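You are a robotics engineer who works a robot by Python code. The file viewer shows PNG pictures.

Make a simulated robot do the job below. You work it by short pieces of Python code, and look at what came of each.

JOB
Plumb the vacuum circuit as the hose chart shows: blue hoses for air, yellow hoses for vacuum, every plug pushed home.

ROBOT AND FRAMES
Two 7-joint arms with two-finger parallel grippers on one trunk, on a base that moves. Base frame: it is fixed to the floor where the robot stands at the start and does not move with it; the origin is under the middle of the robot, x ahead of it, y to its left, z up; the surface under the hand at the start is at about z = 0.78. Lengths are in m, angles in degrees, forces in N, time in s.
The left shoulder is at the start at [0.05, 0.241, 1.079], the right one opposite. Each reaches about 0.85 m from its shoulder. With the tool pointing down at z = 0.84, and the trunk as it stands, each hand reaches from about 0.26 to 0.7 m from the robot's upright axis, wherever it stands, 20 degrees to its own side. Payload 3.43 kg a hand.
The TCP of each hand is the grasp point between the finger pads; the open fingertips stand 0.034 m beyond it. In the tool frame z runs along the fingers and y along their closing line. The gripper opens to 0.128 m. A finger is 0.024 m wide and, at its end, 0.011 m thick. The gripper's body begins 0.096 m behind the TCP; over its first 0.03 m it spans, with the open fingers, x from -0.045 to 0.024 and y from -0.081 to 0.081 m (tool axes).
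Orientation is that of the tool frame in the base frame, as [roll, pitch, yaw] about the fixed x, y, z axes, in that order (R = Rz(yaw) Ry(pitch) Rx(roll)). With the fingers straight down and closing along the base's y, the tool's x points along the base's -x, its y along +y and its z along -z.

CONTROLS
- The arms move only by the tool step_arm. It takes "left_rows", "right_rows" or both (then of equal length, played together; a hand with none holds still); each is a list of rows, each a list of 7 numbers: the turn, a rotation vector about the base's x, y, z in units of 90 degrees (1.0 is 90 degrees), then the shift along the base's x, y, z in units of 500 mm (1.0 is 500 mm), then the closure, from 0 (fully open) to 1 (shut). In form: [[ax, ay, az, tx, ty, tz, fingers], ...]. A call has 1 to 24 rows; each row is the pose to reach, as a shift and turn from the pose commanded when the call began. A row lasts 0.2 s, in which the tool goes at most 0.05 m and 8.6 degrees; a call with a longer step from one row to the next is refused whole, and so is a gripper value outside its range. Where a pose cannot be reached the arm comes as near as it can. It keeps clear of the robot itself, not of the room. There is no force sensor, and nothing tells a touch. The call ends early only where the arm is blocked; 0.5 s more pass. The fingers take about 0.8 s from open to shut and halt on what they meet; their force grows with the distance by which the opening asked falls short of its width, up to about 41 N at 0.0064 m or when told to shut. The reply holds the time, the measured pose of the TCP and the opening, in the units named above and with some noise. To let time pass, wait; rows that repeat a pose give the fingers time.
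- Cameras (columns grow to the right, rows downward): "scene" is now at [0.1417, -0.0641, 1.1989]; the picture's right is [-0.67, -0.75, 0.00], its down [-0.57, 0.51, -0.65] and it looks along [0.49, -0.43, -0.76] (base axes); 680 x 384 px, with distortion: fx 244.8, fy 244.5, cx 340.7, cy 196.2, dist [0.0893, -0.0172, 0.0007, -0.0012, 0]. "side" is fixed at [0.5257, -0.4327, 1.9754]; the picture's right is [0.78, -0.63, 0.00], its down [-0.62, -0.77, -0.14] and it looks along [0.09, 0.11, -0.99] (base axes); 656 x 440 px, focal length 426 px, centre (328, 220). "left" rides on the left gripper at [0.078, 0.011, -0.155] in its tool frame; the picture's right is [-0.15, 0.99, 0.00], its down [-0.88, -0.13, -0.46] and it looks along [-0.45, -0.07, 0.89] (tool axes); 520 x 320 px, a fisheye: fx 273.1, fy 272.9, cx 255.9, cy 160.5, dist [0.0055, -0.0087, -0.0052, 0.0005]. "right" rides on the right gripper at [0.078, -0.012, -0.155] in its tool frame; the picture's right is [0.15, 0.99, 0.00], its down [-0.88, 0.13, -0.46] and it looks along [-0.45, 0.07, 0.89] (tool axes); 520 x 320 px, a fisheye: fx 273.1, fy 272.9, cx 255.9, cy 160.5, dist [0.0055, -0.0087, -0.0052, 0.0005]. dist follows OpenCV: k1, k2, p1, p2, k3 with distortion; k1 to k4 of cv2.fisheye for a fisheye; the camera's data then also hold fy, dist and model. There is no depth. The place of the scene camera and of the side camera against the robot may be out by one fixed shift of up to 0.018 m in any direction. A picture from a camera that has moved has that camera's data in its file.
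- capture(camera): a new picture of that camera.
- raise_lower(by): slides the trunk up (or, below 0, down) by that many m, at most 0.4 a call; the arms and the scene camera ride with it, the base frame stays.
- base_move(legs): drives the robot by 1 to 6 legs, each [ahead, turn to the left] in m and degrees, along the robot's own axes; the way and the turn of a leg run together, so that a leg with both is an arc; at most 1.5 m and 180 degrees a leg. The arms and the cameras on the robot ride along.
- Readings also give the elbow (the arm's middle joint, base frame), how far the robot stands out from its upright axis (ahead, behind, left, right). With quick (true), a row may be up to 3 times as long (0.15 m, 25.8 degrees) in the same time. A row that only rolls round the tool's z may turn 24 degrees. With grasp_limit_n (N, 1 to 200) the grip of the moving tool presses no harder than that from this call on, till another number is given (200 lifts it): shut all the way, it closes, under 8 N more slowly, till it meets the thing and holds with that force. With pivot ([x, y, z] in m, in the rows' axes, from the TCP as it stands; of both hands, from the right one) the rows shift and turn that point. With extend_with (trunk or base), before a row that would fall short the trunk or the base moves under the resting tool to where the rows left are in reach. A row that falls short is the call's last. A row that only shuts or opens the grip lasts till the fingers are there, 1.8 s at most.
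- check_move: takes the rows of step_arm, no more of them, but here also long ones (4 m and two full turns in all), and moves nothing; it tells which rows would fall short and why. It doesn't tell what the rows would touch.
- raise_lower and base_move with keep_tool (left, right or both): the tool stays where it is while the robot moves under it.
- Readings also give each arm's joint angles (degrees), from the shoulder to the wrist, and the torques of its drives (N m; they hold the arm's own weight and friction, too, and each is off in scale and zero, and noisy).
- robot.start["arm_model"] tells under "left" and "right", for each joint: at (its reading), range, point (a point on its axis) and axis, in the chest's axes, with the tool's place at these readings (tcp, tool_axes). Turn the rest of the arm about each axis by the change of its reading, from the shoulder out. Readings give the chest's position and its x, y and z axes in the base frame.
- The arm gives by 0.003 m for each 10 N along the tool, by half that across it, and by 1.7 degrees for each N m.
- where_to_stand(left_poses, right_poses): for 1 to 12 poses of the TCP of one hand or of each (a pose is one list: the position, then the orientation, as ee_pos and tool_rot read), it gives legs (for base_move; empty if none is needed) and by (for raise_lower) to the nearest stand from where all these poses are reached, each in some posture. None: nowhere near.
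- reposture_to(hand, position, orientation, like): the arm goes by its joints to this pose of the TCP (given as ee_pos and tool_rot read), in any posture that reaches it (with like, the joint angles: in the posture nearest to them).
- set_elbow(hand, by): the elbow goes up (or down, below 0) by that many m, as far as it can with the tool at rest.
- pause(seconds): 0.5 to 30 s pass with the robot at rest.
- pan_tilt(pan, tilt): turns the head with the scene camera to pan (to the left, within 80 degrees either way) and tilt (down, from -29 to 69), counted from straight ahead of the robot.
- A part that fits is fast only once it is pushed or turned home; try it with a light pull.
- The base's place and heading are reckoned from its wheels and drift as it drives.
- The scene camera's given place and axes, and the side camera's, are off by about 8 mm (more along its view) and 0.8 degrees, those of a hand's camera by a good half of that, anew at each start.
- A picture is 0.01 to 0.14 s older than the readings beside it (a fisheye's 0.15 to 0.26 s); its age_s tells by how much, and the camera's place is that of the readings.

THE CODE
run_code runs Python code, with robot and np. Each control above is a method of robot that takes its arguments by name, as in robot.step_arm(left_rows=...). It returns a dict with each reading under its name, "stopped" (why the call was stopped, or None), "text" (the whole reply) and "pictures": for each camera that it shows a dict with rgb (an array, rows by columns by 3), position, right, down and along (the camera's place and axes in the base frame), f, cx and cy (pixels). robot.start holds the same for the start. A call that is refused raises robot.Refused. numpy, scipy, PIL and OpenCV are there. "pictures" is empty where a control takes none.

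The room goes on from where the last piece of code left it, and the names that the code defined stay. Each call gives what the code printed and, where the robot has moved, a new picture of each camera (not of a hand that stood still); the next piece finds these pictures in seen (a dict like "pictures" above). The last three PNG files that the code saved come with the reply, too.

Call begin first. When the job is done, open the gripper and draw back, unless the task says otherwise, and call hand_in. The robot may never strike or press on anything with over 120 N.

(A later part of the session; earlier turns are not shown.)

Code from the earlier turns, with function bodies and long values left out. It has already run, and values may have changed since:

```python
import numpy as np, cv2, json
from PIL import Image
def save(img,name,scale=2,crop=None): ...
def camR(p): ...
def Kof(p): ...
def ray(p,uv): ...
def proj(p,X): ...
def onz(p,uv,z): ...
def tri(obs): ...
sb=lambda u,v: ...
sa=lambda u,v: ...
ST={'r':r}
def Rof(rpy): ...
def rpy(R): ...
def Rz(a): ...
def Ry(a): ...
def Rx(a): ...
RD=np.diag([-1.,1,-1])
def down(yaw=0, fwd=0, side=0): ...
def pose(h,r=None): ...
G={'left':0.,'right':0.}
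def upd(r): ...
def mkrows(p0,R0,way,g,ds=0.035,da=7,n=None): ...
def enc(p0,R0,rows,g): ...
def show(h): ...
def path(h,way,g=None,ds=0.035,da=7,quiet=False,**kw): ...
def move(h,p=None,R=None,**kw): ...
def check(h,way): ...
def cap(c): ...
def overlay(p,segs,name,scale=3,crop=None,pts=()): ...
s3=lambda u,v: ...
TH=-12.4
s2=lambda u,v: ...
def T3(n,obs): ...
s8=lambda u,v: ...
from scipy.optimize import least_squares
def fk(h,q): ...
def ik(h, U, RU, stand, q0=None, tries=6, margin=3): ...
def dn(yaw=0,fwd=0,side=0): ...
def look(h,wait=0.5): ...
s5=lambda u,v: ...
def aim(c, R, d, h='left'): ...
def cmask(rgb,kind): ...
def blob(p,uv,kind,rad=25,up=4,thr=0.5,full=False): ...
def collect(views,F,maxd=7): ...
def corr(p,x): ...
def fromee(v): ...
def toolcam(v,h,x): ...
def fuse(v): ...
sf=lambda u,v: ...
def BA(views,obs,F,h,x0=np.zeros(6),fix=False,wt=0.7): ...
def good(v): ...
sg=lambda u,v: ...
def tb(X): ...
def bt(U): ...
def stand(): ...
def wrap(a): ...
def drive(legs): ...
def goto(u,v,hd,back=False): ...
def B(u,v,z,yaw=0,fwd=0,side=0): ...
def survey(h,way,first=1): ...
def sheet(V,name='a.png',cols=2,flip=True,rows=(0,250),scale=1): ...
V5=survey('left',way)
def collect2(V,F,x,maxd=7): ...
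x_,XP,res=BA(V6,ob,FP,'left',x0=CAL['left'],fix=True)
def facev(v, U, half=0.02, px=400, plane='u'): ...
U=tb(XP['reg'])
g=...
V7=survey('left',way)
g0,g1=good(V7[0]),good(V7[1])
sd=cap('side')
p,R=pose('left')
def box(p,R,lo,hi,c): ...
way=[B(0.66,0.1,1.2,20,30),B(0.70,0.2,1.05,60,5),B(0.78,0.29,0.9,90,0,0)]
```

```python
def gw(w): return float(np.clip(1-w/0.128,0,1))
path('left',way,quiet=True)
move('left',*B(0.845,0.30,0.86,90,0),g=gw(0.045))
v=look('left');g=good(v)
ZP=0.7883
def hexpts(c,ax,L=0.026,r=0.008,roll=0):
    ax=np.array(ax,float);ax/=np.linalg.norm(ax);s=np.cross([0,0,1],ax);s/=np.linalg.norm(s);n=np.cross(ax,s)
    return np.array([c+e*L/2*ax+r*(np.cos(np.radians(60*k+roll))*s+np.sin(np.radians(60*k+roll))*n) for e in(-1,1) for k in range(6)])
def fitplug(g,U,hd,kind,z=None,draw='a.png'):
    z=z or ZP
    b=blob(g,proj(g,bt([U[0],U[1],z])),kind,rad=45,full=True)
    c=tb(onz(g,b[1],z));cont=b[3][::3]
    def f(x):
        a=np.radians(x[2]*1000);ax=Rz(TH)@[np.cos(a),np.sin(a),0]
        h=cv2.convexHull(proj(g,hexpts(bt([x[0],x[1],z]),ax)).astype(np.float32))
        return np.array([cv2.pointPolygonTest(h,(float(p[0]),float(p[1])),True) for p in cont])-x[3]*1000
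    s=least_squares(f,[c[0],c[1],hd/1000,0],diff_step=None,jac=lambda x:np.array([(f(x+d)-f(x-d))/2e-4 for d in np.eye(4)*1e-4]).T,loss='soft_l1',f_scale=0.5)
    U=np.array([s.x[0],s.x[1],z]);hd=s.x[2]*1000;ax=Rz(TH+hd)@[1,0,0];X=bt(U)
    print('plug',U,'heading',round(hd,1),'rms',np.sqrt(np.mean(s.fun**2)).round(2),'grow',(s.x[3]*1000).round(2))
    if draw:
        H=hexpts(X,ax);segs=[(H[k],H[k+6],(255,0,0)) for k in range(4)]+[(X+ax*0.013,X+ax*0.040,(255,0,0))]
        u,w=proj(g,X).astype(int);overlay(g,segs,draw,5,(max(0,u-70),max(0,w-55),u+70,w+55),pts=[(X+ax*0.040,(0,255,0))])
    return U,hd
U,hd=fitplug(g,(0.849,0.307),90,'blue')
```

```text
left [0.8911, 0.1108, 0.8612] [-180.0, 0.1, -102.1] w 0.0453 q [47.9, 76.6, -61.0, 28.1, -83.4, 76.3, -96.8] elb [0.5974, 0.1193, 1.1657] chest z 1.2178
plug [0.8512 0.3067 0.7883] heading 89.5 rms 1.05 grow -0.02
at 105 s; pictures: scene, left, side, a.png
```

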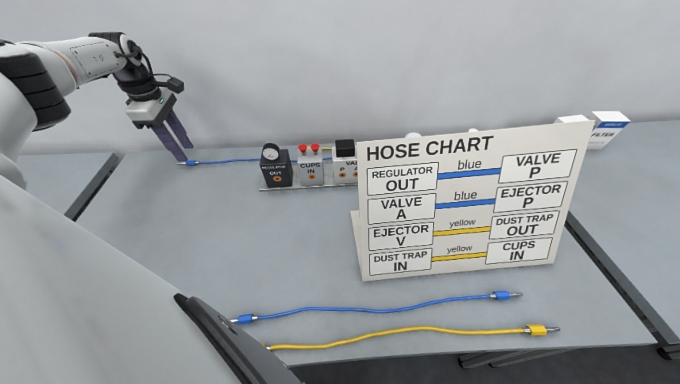

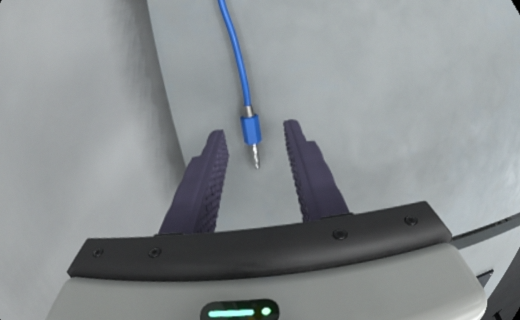

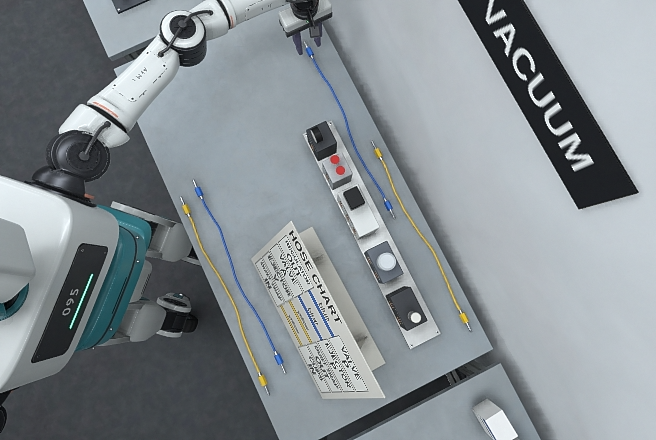

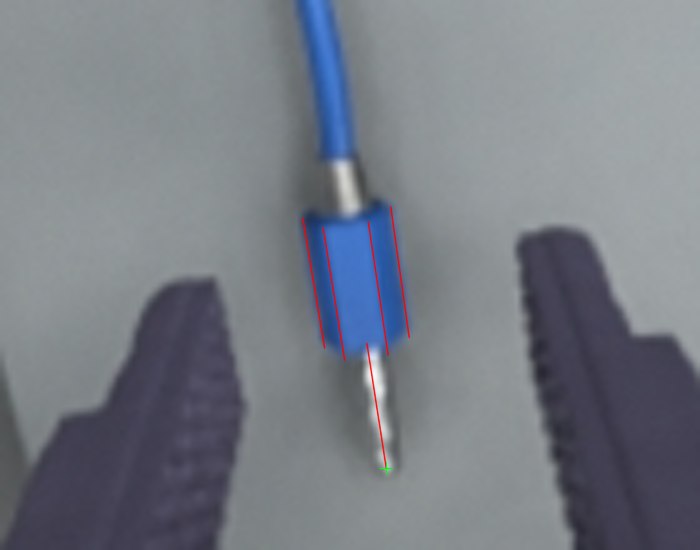

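```python
def hullpts(cont,step=1.0):
    h=cv2.convexHull(cont.astype(np.float32)).reshape(-1,2);o=[]
    h=np.vstack([h,h[:1]]);d=np.r_[0,np.cumsum(np.linalg.norm(np.diff(h,axis=0),axis=1))];s=np.arange(0,d[-1],step)
    return np.c_[np.interp(s,d,h[:,0]),np.interp(s,d,h[:,1])]
def fitplug(g,U,hd,kind,z=None,draw='a.png'):
    z=z or ZP
    b=blob(g,proj(g,bt([U[0],U[1],z])),kind,rad=45,full=True)
    cont=hullpts(b[3]);c=tb(onz(g,cont.mean(0),z))
    def f(x):
        a=np.radians(x[2]*1000);ax=Rz(TH)@[np.cos(a),np.sin(a),0]
        h=cv2.convexHull(proj(g,hexpts(bt([x[0],x[1],z]),ax)).astype(np.float32))
        return np.array([cv2.pointPolygonTest(h,(float(p[0]),float(p[1])),True) for p in cont])-x[3]*1000
    s=least_squares(f,[c[0],c[1],hd/1000,0],jac=lambda x:np.array([(f(x+d)-f(x-d))/2e-4 for d in np.eye(4)*1e-4]).T,loss='soft_l1',f_scale=0.5)
    U=np.array([s.x[0],s.x[1],z]);hd=s.x[2]*1000;ax=Rz(TH+hd)@[1,0,0];X=bt(U)
    print('plug',U,'heading',round(hd,1),'rms',np.sqrt(np.mean(s.fun**2)).round(2),'grow',(s.x[3]*1000).round(2))
    if draw:
        H=hexpts(X,ax);segs=[(H[k],H[k+6],(255,0,0)) for k in range(4)]+[(X+ax*0.013,X+ax*0.041,(255,0,0))]
        u,w=proj(g,X).astype(int);overlay(g,segs,draw,4,(max(0,u-70),max(0,w-55),u+70,w+55),pts=[(X+ax*0.041,(0,255,0))])
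    return U,hd
U,hd=fitplug(g,(0.849,0.307),90,'blue',draw=None)
ZG=0.817
def gpose(U,hd,z=None,rev=False,back=0.004):
    p=np.array(U)-back*(Rz(hd)@[1,0,0]);return B(p[0],p[1],z or ZG,hd+(180 if rev else 0))
r=check('left',[gpose(U,hd,0.84),gpose(U,hd)])
if 'every row' in r['text']:
    move('left',*gpose(U,hd,0.835),quiet=True,ds=0.015);move('left',*gpose(U,hd),ds=0.006)
    v=look('left');g=good(v);print(tb(g['tcp']))
    U,hd=fitplug(g,U,hd,'blue')
```

```text
plug [0.8512 0.3066 0.7883] heading 89.5 rms 0.6 grow -0.08
left hand would fall short: row 2 (row 2: the arm is stretched; short by 0.022 m and 0.0 degrees; the last pose is in reach with the trunk moved by -0.05 m; with extend_with the robot looks for a place from which the rows are in reach)
at 105 s; pictures: scene, side
```

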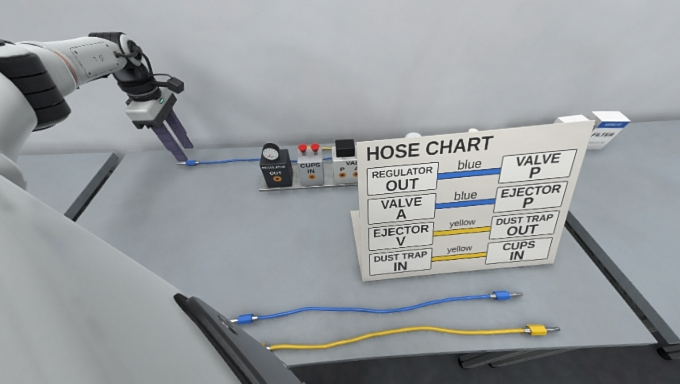

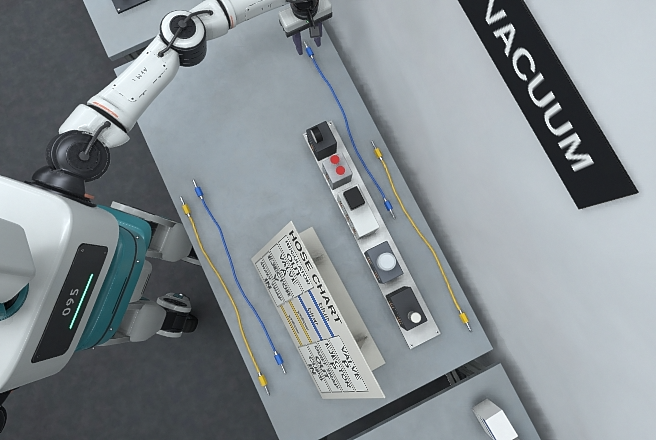

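```python
def gpose(U,hd,dz=0,fwd=0,rev=False,back=0.004,side=0,clear=0.002):
    # fingers' lowest corner `clear` above the bench; returns TCP pose
    R=Rz(hd+(180 if rev else 0))@Rx(side)@Ry(-fwd)@RD
    p=np.array(U)-back*(Rz(hd)@[1,0,0])
    low=clear+0.012*abs(np.sin(np.radians(fwd)))+0.012*abs(np.sin(np.radians(side)))
    e=(U[2]-(ZP-0.007+low))/abs(R[2,2])      # plug centre to fingertip
    t=p-R[:,2]*(0.034-e)+[0,0,dz]
    return bt(t),Rz(TH)@R
for fwd,side in [(8,0),(12,0),(8,-4),(8,4)]:
    w=gpose(U,hd,0,fwd,side=side);print(fwd,side,tb(w[0]),(Rz(-TH)@w[1])[:,2]);check('left',[w])
```

```text
8 0 [0.8511 0.2983 0.8186] [ 0.0012  0.1392 -0.9903]
every row is in reach
12 0 [0.8511 0.2961 0.8191] [ 0.0018  0.2079 -0.9781]
every row is in reach
8 -4 [0.8489 0.2983 0.8194] [ 0.0702  0.1386 -0.9879]
every row is in reach
8 4 [0.8533 0.2982 0.8194] [-0.0679  0.1398 -0.9879]
left hand would fall short: row 1 (row 1: the arm is stretched; short by 0.021 m and 4.0 degrees; the last pose is in reach with the trunk moved by -0.05 m; with extend_with the robot looks for a place from which the rows are in reach)
at 105 s; pictures: scene, side
```

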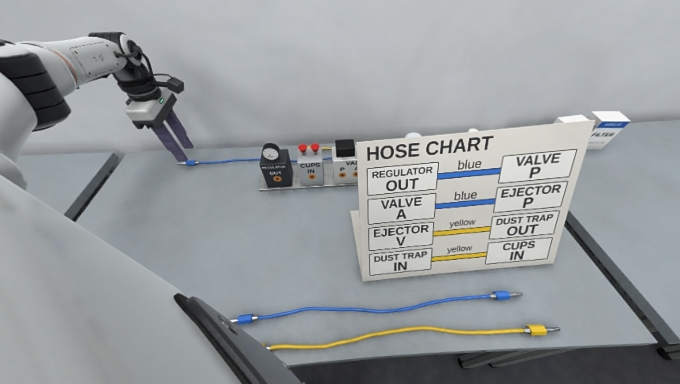

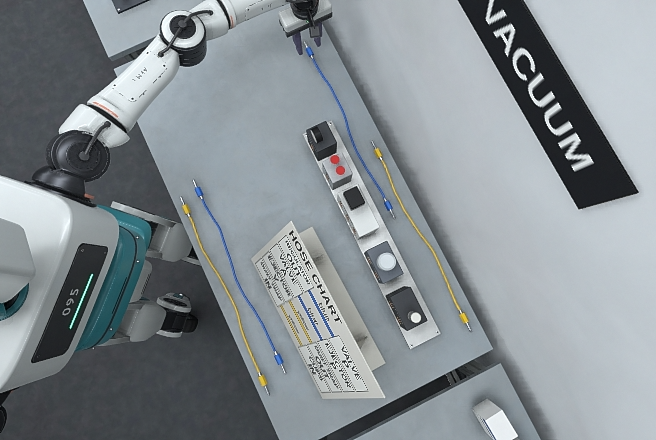

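```python
move('left',*gpose(U,hd,0.02,8,clear=0.001),quiet=True,ds=0.015,da=3);move('left',*gpose(U,hd,0,8,clear=0.001),ds=0.005)
v=look('left');g=good(v);print(tb(g['tcp']),tb(gpose(U,hd,0,8,clear=0.001)[0]))
U2,hd2=fitplug(g,U,hd,'blue');vpre=g
```

```text
left [0.8967, 0.1105, 0.8186] [179.9, 8.2, -103.4] w 0.0453 q [48.6, 69.5, -64.4, 23.1, -91.2, 71.4, -94.3] elb [0.6014, 0.0869, 1.1426] chest z 1.2178
[0.852  0.2998 0.8183] [0.8511 0.2985 0.8176]
plug [0.8514 0.3068 0.7883] heading 89.8 rms 0.94 grow 0.22
at 108 s; pictures: scene, left, side, a.png
```

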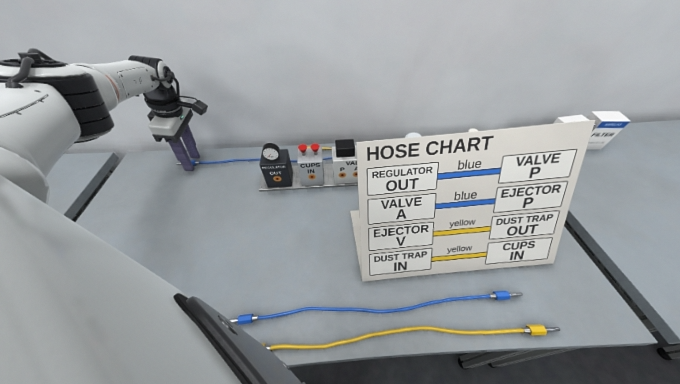

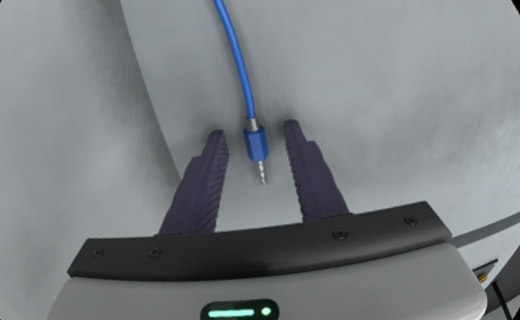

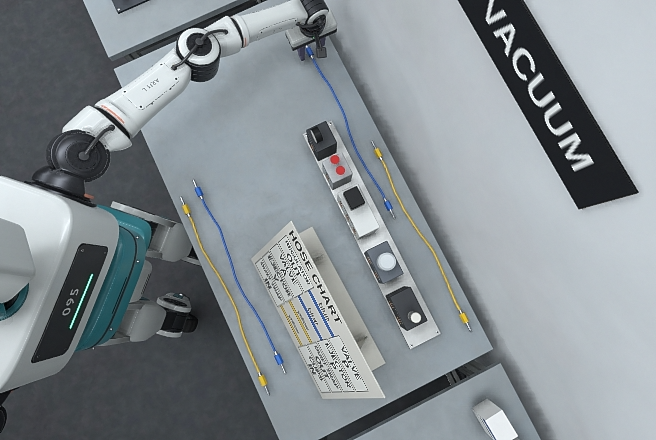

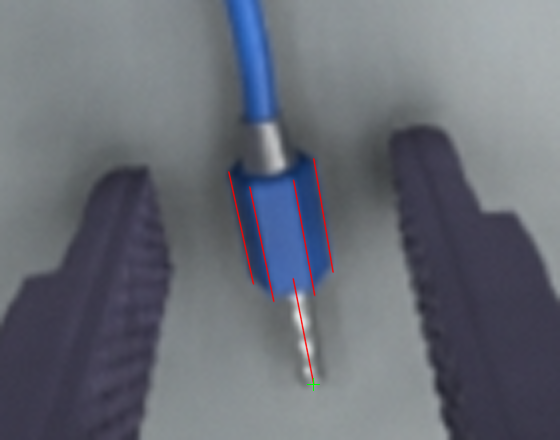

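```python
def grip(h,g,n=1,**kw):
    G[h]=g; r=upd(robot.step_arm(**{h+'_rows':[[0,0,0,0,0,0,g]]*n},**kw)); return r
def rel(h,d,rot=None,n=None,ds=0.01,**kw):
    # shift by d (bench axes) from the commanded pose
    d=Rz(TH)@np.array(d,float);rv=np.zeros(3) if rot is None else Rz(TH)@np.array(rot,float)
    n=n or max(1,int(np.ceil(max(np.linalg.norm(d)/ds,np.linalg.norm(rv)/5))))
    rows=[[float(x) for x in list(rv*i/n/90)+list(d*i/n/0.5)+[G[h]]] for i in range(1,n+1)]
    return upd(robot.step_arm(**{h+'_rows':rows},**kw))
def crops(V,box=(205,95,315,205),s=4,name='a.png'):
    Image.fromarray(np.hstack([cv2.resize(v['rgb'][box[1]:box[3],box[0]:box[2]],None,fx=s,fy=s,interpolation=cv2.INTER_CUBIC) for v in V])).save(name)
rel('left',[0,0,-0.0007])
grip('left',gw(0.024));grip('left',1.0,grasp_limit_n=200);show('left')
va=look('left')
rel('left',[-0.005,0,0.03]);show('left')
vb=look('left')
crops([vpre,va,vb])
```

```text
left [0.8968, 0.1103, 0.8181] [-180.0, 8.2, -103.4] w 0.0155 q [48.6, 69.3, -64.4, 22.9, -91.1, 71.4, -94.4] elb [0.6014, 0.0869, 1.1426] chest z 1.2178
left [0.8896, 0.1094, 0.8474] [-180.0, 8.2, -103.4] w 0.0155 q [47.4, 76.7, -64.3, 35.4, -90.7, 73.4, -88.5] elb [0.597, 0.1218, 1.1623] chest z 1.2178
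at 112 s; pictures: scene, left, side, a.png
```

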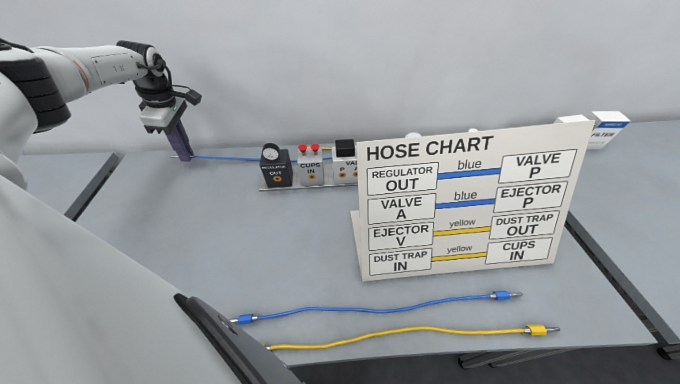

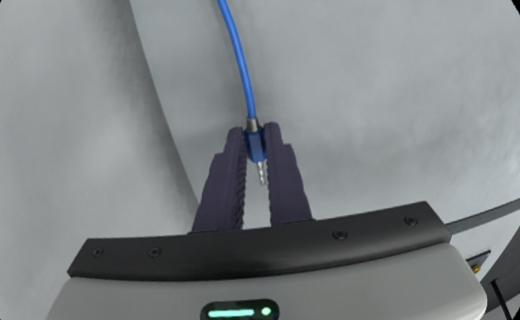

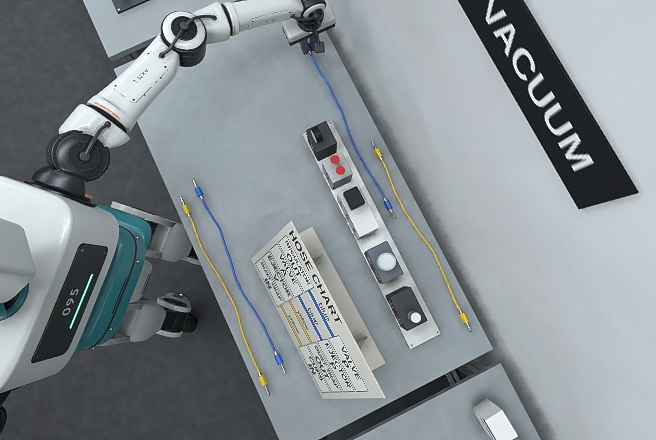

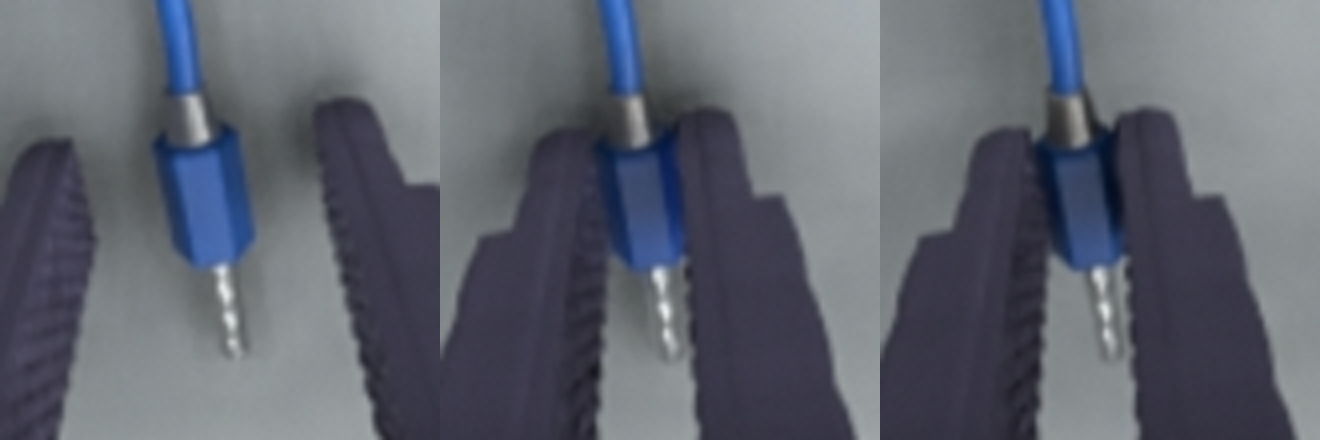

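```python
ga=good(va)
sc=lambda u,v,k=0:((u-440*k+.5)/4-.5+205,(v+.5)/4-.5+95)
tip=onz(ga,sc(671,362,1),ZP);print('tip bench',tb(tip),'in tool',(tip-ga['tcp'])@ga['R'], 'tcp',tb(ga['tcp']))
HOLD={'tip':(tip-ga['tcp'])@ga['R'],'ax':(Rz(TH+89.5)@[1,0,0])@ga['R']};print(HOLD)
way=[B(0.83,0.31,0.95,90,12),B(0.81,0.33,1.1,85,25),B(0.78,0.35,1.22,75,35)]
r=check('left',way)
if 'every row' in r['text']:
    path('left',way,ds=0.02,da=4); vb=look('left',1.0)
```

```text
tip bench [0.853  0.3489 0.7883] in tool [-0.0443 -0.0002  0.0362] tcp [0.8519 0.2999 0.8178]
{'tip': array([-0.0443, -0.0002,  0.0362]), 'ax': array([-0.9896,  0.0084,  0.1436])}
every row is in reach
left [0.8368, 0.1752, 1.2229] [-179.8, 34.9, -117.3] w 0.0155 q [34.5, 106.7, -16.0, 75.3, -118.9, 113.2, -95.5] elb [0.5422, 0.2075, 1.3001] chest z 1.2206
at 118 s; pictures: scene, left, side
```

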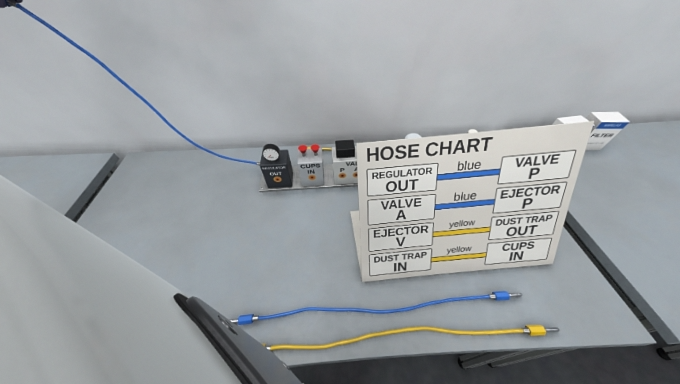

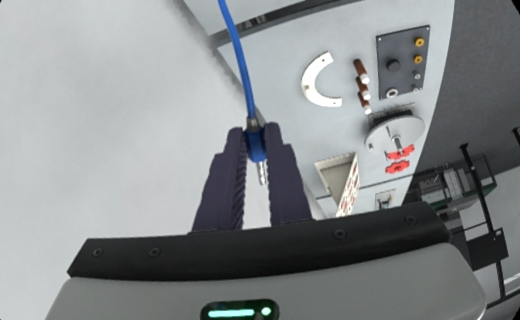

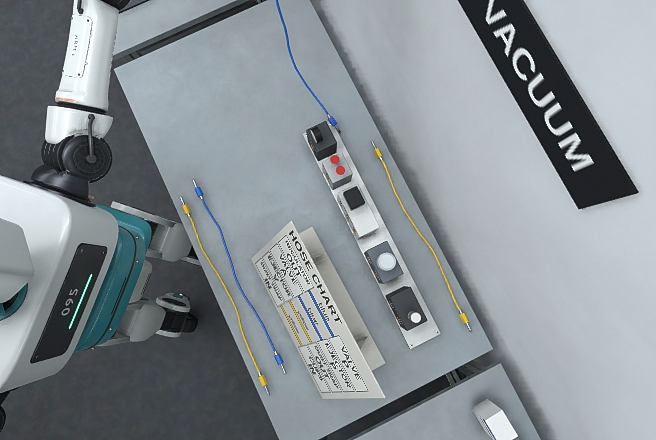

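```python
s0=cap('side')
way=[B(0.78,0.38,1.25,70,40),B(0.75,0.43,1.28,60,40)]
r=check('left',way)
if 'every row' in r['text']:
    path('left',way,ds=0.015,da=4); vb=look('left',1.0)
crops([s0,cap('side')],(260,40,400,200),4)
```

```text
every row is in reach
left [0.8269, 0.2616, 1.277] [179.9, 40.0, -132.4] w 0.0155 q [46.2, 125.5, -35.0, 78.4, -107.0, 95.2, -115.5] elb [0.4651, 0.2514, 1.349] chest z 1.2189
at 121 s; pictures: scene, left, side, a.png
```

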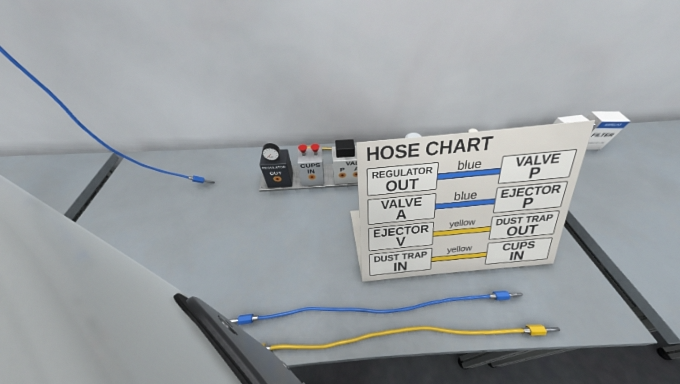

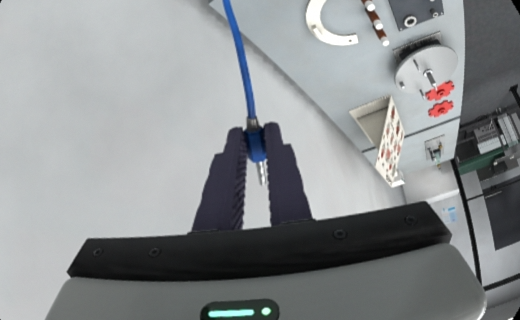

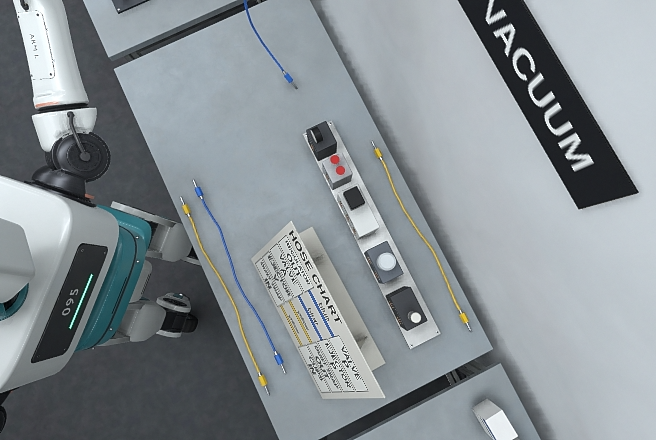

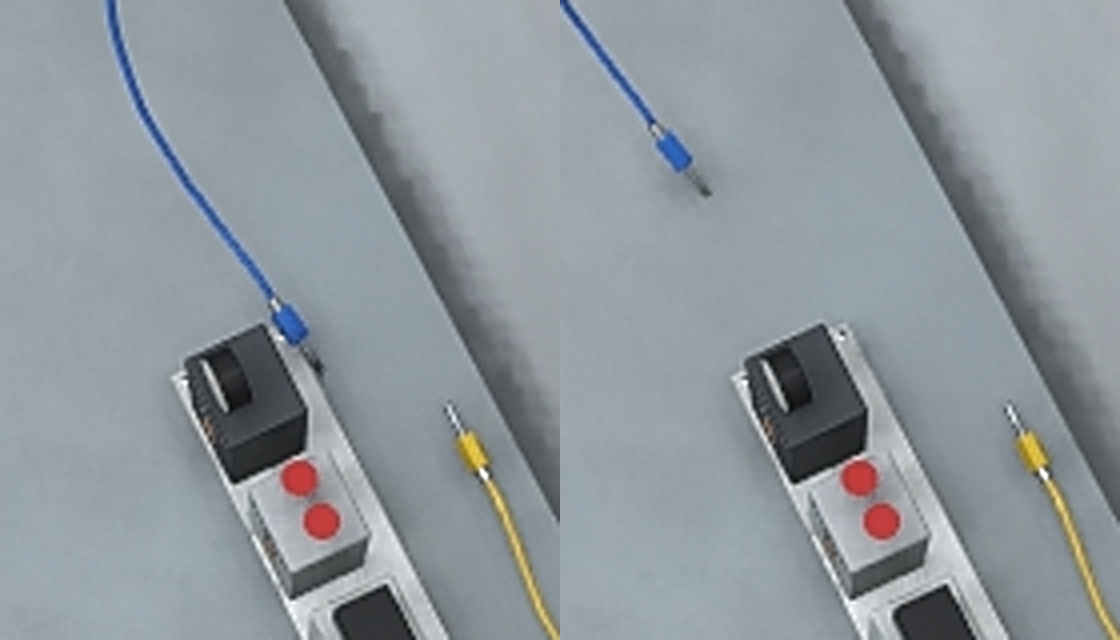

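```python
way=[B(0.70,0.40,1.36,30,50),B(0.66,0.36,1.40,-10,55)]
r=check('left',way)
if 'every row' in r['text']:
    path('left',way,ds=0.015,da=4); robot.pan_tilt(pan=70,tilt=30); vb=look('left',2.0)
```

```text
left hand would fall short: row 2 (row 2: joint 7 at its end (1 is at the shoulder); short by 0.014 m and 9.0 degrees; another posture of the arm reaches the last pose; with extend_with the robot looks for a place from which the rows are in reach)
at 121 s; pictures: scene, side
```

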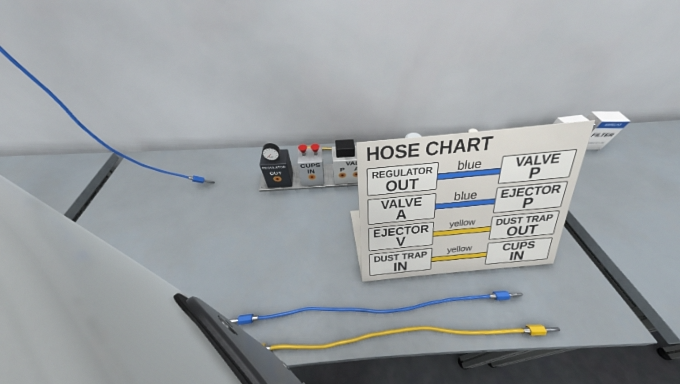

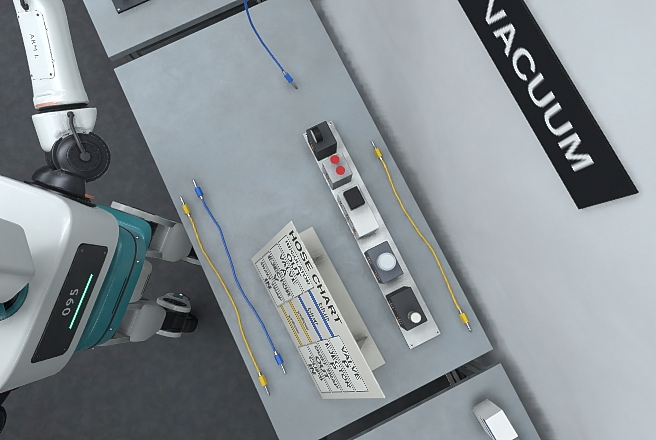

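```python
way=[B(0.70,0.40,1.35,35,45),B(0.68,0.34,1.38,15,45)]
r=check('left',way)
if 'every row' in r['text']:
    path('left',way,ds=0.015,da=4); robot.pan_tilt(pan=70,tilt=30); vb=look('left',2.0)
```

```text
every row is in reach
left [0.7355, 0.1838, 1.3795] [-179.9, 45.4, -177.3] w 0.0155 q [63.4, 136.0, -22.3, 93.4, -87.9, 95.4, -151.4] elb [0.3937, 0.2942, 1.331] chest z 1.2172
at 128 s; pictures: scene, left, side
```

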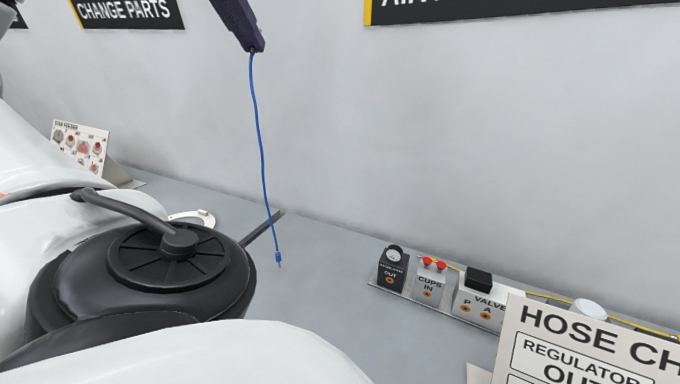

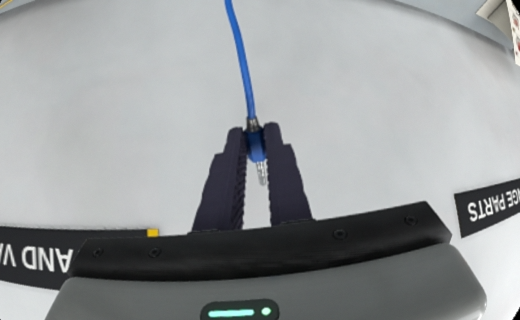

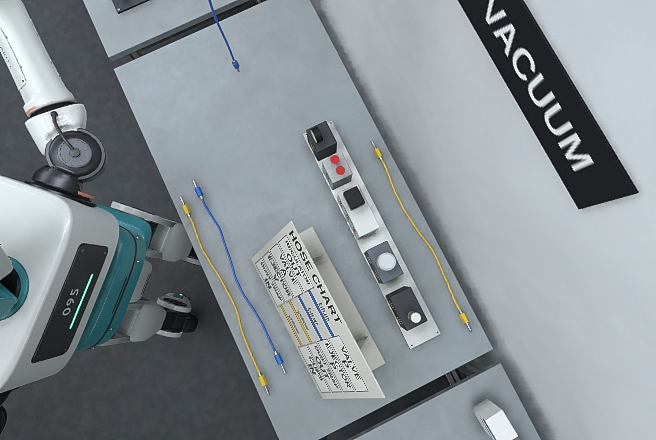

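```python
PORT={n:tb(XP[n]) for n in XP}
def ppose(h,U,gap,dv=0,dz=0,rev=False):
    # pose with the plug along +u, tip `gap` before port U
    a=np.array(HOLD['ax']).copy();a[1]=0;a/=np.linalg.norm(a)
    Rt=np.array([a,np.array([0,1,0])*(-1 if rev else 1),np.cross(a,np.array([0,1,0])*(-1 if rev else 1))])  # rows: u,v,z in tool axes
    R=Rz(TH)@Rt
    return bt(np.array(U)+[-gap,dv,dz])-R@HOLD['tip'],R
w=ppose('left',PORT['reg'],0.04,dz=0.01);print(tb(w[0]),rpy(Rz(-TH)@w[1]))
way=[B(0.69,0.44,1.37,25,45),B(0.68,0.42,1.31,20,40),B(0.67,0.30,1.22,10,30),B(0.66,0.18,1.09,0,20),B(0.65,0.08,0.96,0,12),w]
r=check('left',way)
if 'every row' in r['text']:
    path('left',way,ds=0.015,da=4); robot.pan_tilt(pan=50,tilt=50); vb=look('left',1.0)
```

```text
[0.6386 0.0295 0.8629] [-180.        8.2563 -180.    ]
every row is in reach
left [0.6291, -0.1084, 0.8635] [179.9, 7.9, 167.5] w 0.0155 q [60.3, 91.1, -85.3, 120.9, -111.4, 66.9, -99.8] elb [0.5756, 0.1734, 1.2121] chest z 1.2174
at 142 s; pictures: scene, left, side
```

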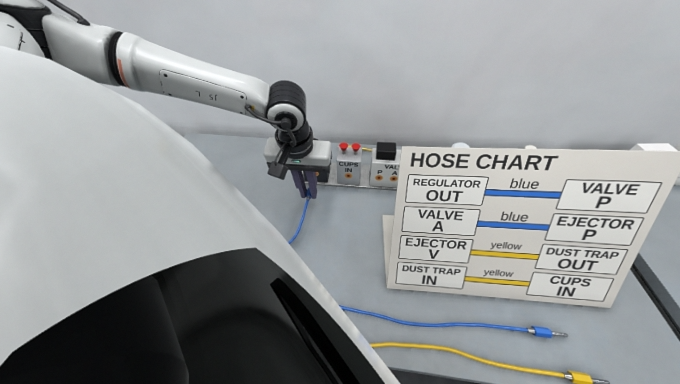

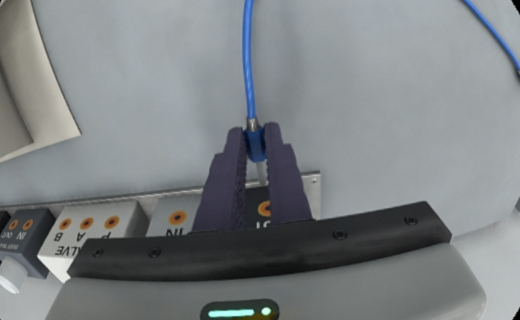

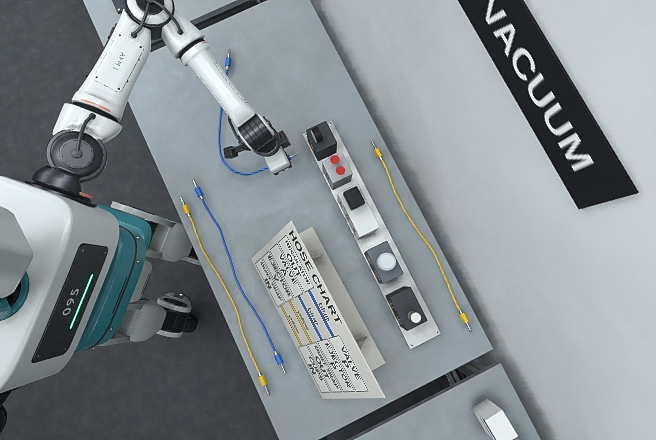

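```python
from scipy.ndimage import map_coordinates
def ringfit(g,U,search=5.0,dbg=False):
    # fit the orange ring in the face plane; returns pixel of its centre, or None
    X=bt(U);uv0=proj(g,X);H,W=g['rgb'].shape[:2]
    if (X-g['position'])@g['along']<0.05 or not(8<uv0[0]<W-8 and 8<uv0[1]<H-8): return None
    ev,ez=Rz(TH)@[0,1,0],np.array([0,0,1.])
    A=np.array([proj(g,X+ev*1e-3)-uv0,proj(g,X+ez*1e-3)-uv0]).T   # px per mm
    if np.linalg.svd(A)[1][1]<0.28: return None
    a=g['rgb'].astype(float);ch=a[...,0]-a[...,2]
    s=np.arange(-14,14.01,0.7);p,q=np.meshgrid(s,s);rr=np.hypot(p,q);m=rr<14;p,q,rr=p[m],q[m],rr[m]
    off=(A@np.array([p,q]))
    sam=lambda c,I:map_coordinates(I,[c[1]+off[1],c[0]+off[0]],order=1,mode='nearest')
    ring=(rr>5)&(rr<9);out=rr>12;hole=rr<2.5
    best=None
    for dx in np.arange(-search,search+.1,1):
        for dy in np.arange(-search,search+.1,1):
            v=sam(uv0+[dx,dy],ch);sc_=v[ring].mean()-0.7*np.maximum(v[out],0).mean()-0.3*v[hole].mean()
            if best is None or sc_>best[0]: best=(sc_,uv0+[dx,dy])
    c=best[1];v=sam(c,ch);lev=np.percentile(v[ring],75)
    if lev<30: return None
    ang=np.arctan2(q,p);sect=[v[ring&(np.cos(ang-t)>0.92)].mean() for t in np.arange(0,6.28,0.39)]
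    if min(sect)<0.62*lev: return None
    for it in range(6):
        v=sam(c,ch);bg=np.median(v[out]);w=np.clip((v-bg)/(lev-bg)-0.12,0,0.45);w[rr<6]=0.45
        d=np.array([(w*p).sum(),(w*q).sum()])/w.sum();c=c+A@d*1.2
    return c
PORT.update({'eP':np.array([0.7277,-0.450,0.8232]),'eV':np.array([0.7277,-0.494,0.8232])})
def railBA(views,PORT,sp=0.0005,sr=0.08,fixv=False,verbose=True,calib=None):
    gs=[good(v) for v in views];names=list(PORT);obs=[]
    for i,g in enumerate(gs):
        for n in names:
            c=ringfit(g,PORT[n])
            if c is not None: obs.append((i,n,c))
    v0=np.array([PORT[n][1] for n in names]);u0=np.mean([PORT[n][0] for n in names]);z0=np.mean([PORT[n][2] for n in names]);N=len(names)
    def ports(z): 
        vv=v0+z[3]+(0 if fixv else z[4:4+N]); return np.c_[u0+z[0]+z[1]*(vv+0.2),vv,np.full(N,z0+z[2])]
    def f(z):
        Q=bt(ports(z));D=z[4+N:].reshape(-1,6);vs=[corr(g,d) for g,d in zip(gs,D)]
        return np.r_[np.concatenate([proj(vs[i],Q[names.index(n)])-c for i,n,c in obs])/0.15,(D/([sp]*3+[np.radians(sr)]*3)).ravel(),z[4:4+N]/0.003,z[:4]/0.02]
    s=least_squares(f,np.zeros(4+N+6*len(gs)),loss='soft_l1',f_scale=2,x_scale=0.001)
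    res=s.fun[:2*len(obs)].reshape(-1,2)*0.15;Q=ports(s.x)
    if verbose:
        print('rms',np.sqrt(np.mean(res**2)).round(2),'n',len(obs),'slope deg',np.degrees(s.x[1]).round(2),'shift mm',(s.x[[0,3,2]]*1000).round(1))
        print({n:(Q[k].round(4).tolist(),sum(o[1]==n for o in obs)) for k,n in enumerate(names)})
        print('view shifts mm',(s.x[4+N:].reshape(-1,6)[:,:3]*1000).round(1).tolist())
    return dict(zip(names,Q)),[corr(g,d) for g,d in zip(gs,s.x[4+N:].reshape(-1,6))]
PORT,gs=railBA(V5+[vb],PORT)
```

```text
rms 0.04 n 25 slope deg 0.13 shift mm [-1.   0.8  0.7]
{'reg': ([0.7271, 0.0293, 0.8238], 4), 'cups': ([0.7269, -0.0651, 0.8238], 5), 'vP': ([0.7267, -0.1495, 0.8238], 3), 'vA': ([0.7266, -0.1892, 0.8238], 6), 'vB': ([0.7265, -0.2289, 0.8238], 4), 'dI': ([0.7263, -0.316, 0.8238], 3), 'dO': ([0.7262, -0.3616, 0.8238], 0), 'eP': ([0.726, -0.4492, 0.8238], 0), 'eV': ([0.7259, -0.4932, 0.8238], 0)}
view shifts mm [[-0.2, 0.0, 0.1], [-0.5, -0.2, -0.1], [0.1, 0.2, -0.2], [0.5, -0.6, -0.2], [-0.1, -0.2, 0.0], [-0.0, 0.0, -0.0], [-0.2, 0.6, 0.0]]
at 142 s; pictures: none, as the robot has not moved
```

```python
def locate(v,sp=0.0007,sr=0.1,names=None):
    g=good(v);obs=[(n,ringfit(g,PORT[n])) for n in (names or PORT)];obs=[o for o in obs if o[1] is not None]
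    if not obs: return g,[]
    f=lambda d:np.r_[np.concatenate([proj(corr(g,d),bt(PORT[n]))-c for n,c in obs])/0.1,d/([sp]*3+[np.radians(sr)]*3)]
    s=least_squares(f,np.zeros(6),loss='soft_l1',f_scale=2,x_scale=0.001);q=corr(g,s.x)
    Rc=camR(q)@camR(g).T;q['R']=Rc@g['R'];q['tcp']=q['position']+Rc@(g['tcp']-g['position'])
    return q,[o[0] for o in obs]
def where(h,n,wait=0.5):
    v=look(h,wait);g,used=locate(v);g0=good(v)
    t=tb(g['tcp']+g['R']@HOLD['tip'])-PORT[n];t0=tb(g0['tcp']+g0['R']@HOLD['tip'])-PORT[n];a=Rz(-TH)@g['R']@HOLD['ax']
    print('tip-port mm',(t*1000).round(1),'by readings',(t0*1000).round(1),'axis yaw,pitch',np.degrees(a[1:]).round(1),'w',v['w'],used)
    return g,t,a
def view(g,n,box=(205,105,315,235),s=5):
    tip=g['tcp']+g['R']@HOLD['tip']
    return overlay(g,[],None,s,box,pts=[(tip,(255,0,0)),(bt(PORT[n]),(0,255,0))])
def sv(ims,name='a.png'): Image.fromarray(np.hstack(ims)).save(name)
g,t,a=where('left','reg');i0=view(g,'reg')
rel('left',np.array([-0.008,0,0])-t)
g,t,a=where('left','reg');sv([i0,view(g,'reg')])
```

```text
tip-port mm [-39.7  -0.6  11.3] by readings [-40.4  -0.2  10.8] axis yaw,pitch [ 0.5 -0.3] w 0.0155 ['cups', 'vP', 'vA', 'vB', 'dI']
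tip-port mm [-8.7  0.1  1.2] by readings [-9.7  0.3  0.5] axis yaw,pitch [ 0.5 -0.3] w 0.0155 ['cups', 'vP', 'vA', 'vB']
at 144 s; pictures: scene, left, side, a.png
```

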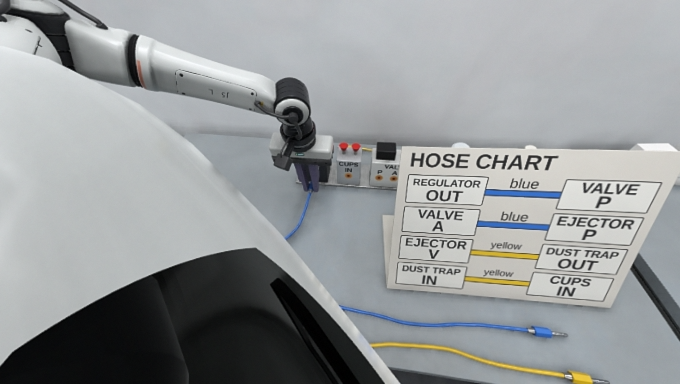

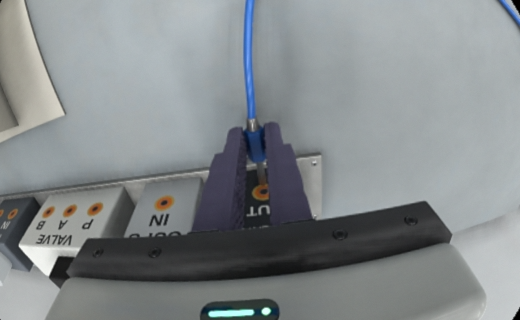

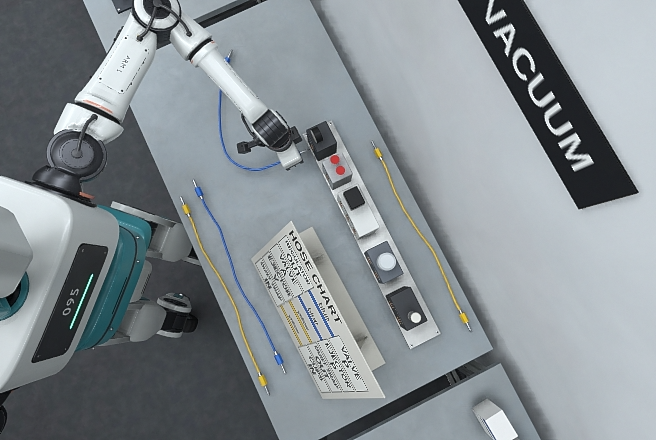

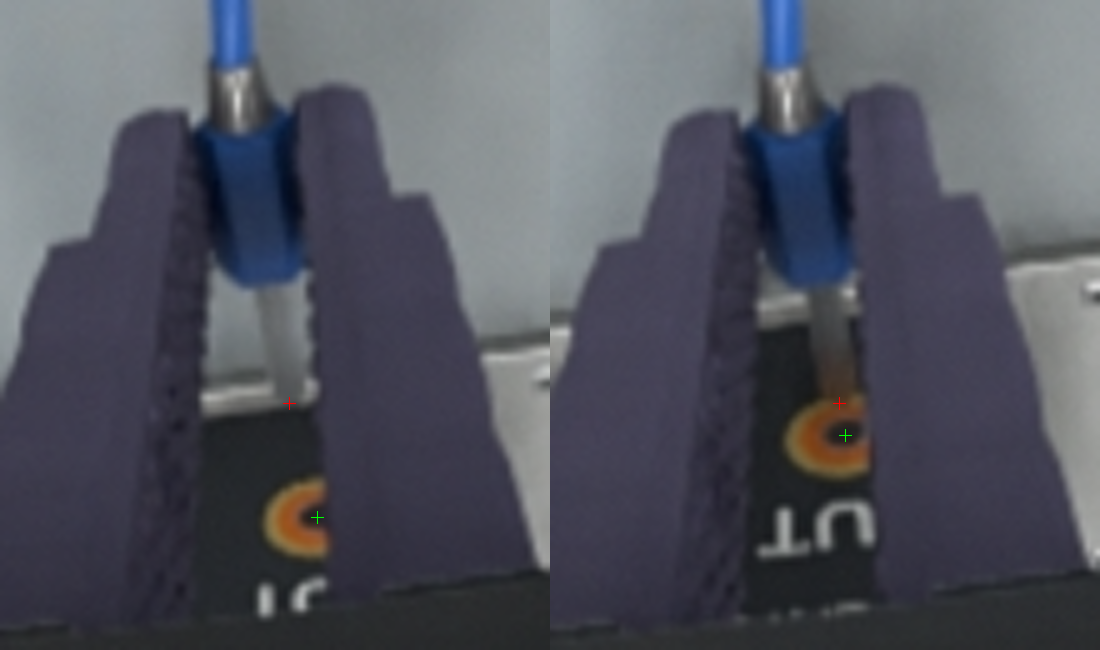

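```python
HOLD['tip']=HOLD['tip']-HOLD['ax']*0.0015
rel('left',[0.008,0,-0.001],ds=0.003)
g,t,a=where('left','reg');ims=[view(g,'reg',(235,115,295,215),6)]
rel('left',[0.006,0,0],ds=0.002)
g,t,a=where('left','reg');ims.append(view(g,'reg',(235,115,295,215),6));print(ST['r']['left_joint torques'])
sv(ims)
```

```text
tip-port mm [-2.6 -0.4 -0.8] by readings [-3.1 -0.  -1.3] axis yaw,pitch [ 0.4 -0.4] w 0.0155 ['cups', 'vP', 'vA', 'vB']
tip-port mm [-2.3 -0.3 -0.8] by readings [-2.8  0.2 -0.9] axis yaw,pitch [ 0.2 -1. ] w 0.0155 ['cups', 'vP', 'vA', 'vB']
[7.68, 7.56, 8.72, -4.28, -2.76, -0.74, -0.18]
at 147 s; pictures: scene, left, side, a.png
```

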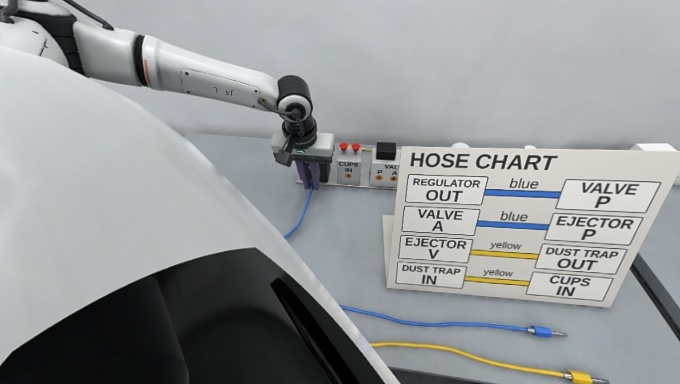

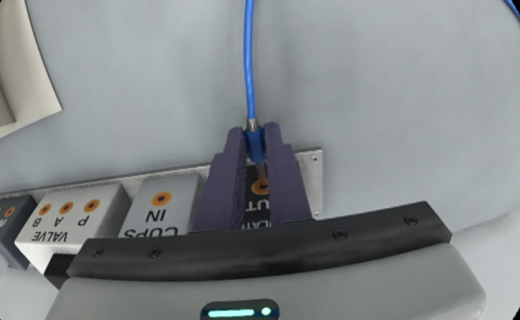

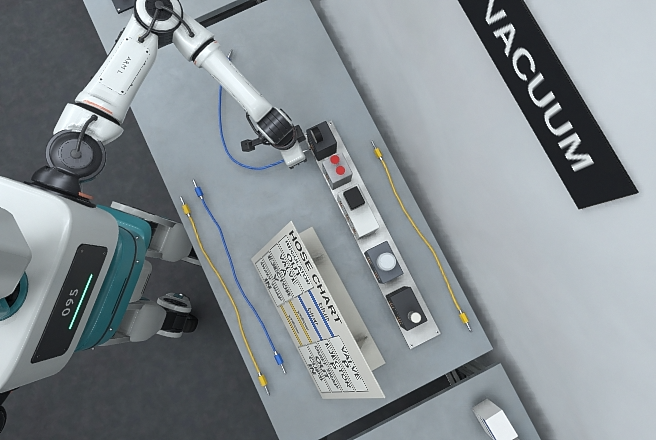

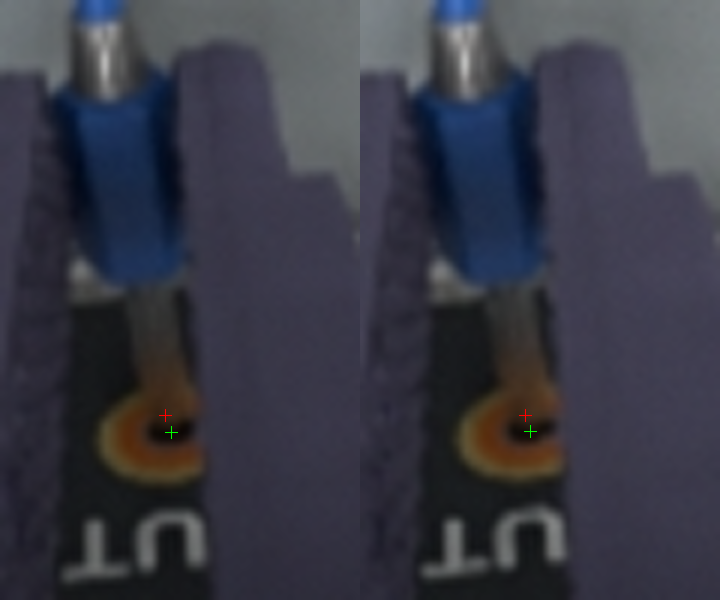

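```python
ims=[view(g,'reg',(247,165,279,201),12)]
rel('left',[-0.009,0,0],ds=0.005);print(ST['r']['left_joint torques'])
g,t,a=where('left','reg');ims.append(view(g,'reg',(247,165,279,201),12))
rel('left',[0,0.0003,0.003],ds=0.005)
rel('left',[0.003,0,0],ds=0.002);print(ST['r']['left_joint torques'])
g,t,a=where('left','reg');ims.append(view(g,'reg',(247,165,279,201),12))
sv([np.clip(i.astype(float)*1.6,0,255).astype(np.uint8) for i in ims])
```

```text
[4.8, 5.4, 6.21, 0.3, 0.05, 0.18, -0.24]
tip-port mm [-4.2 -0.7 -1.7] by readings [-4.1 -0.2 -2.1] axis yaw,pitch [ 0.3 -0.1] w 0.0155 ['cups', 'vP', 'vA', 'vB']
[5.24, 4.99, 6.3, -0.01, -0.06, 0.14, -0.18]
tip-port mm [-1.9 -0.1  1.6] by readings [-1.8 -0.1  1.8] axis yaw,pitch [ 0.3 -0.1] w 0.0155 ['cups', 'vP', 'vA', 'vB']
at 150 s; pictures: scene, side, a.png
```

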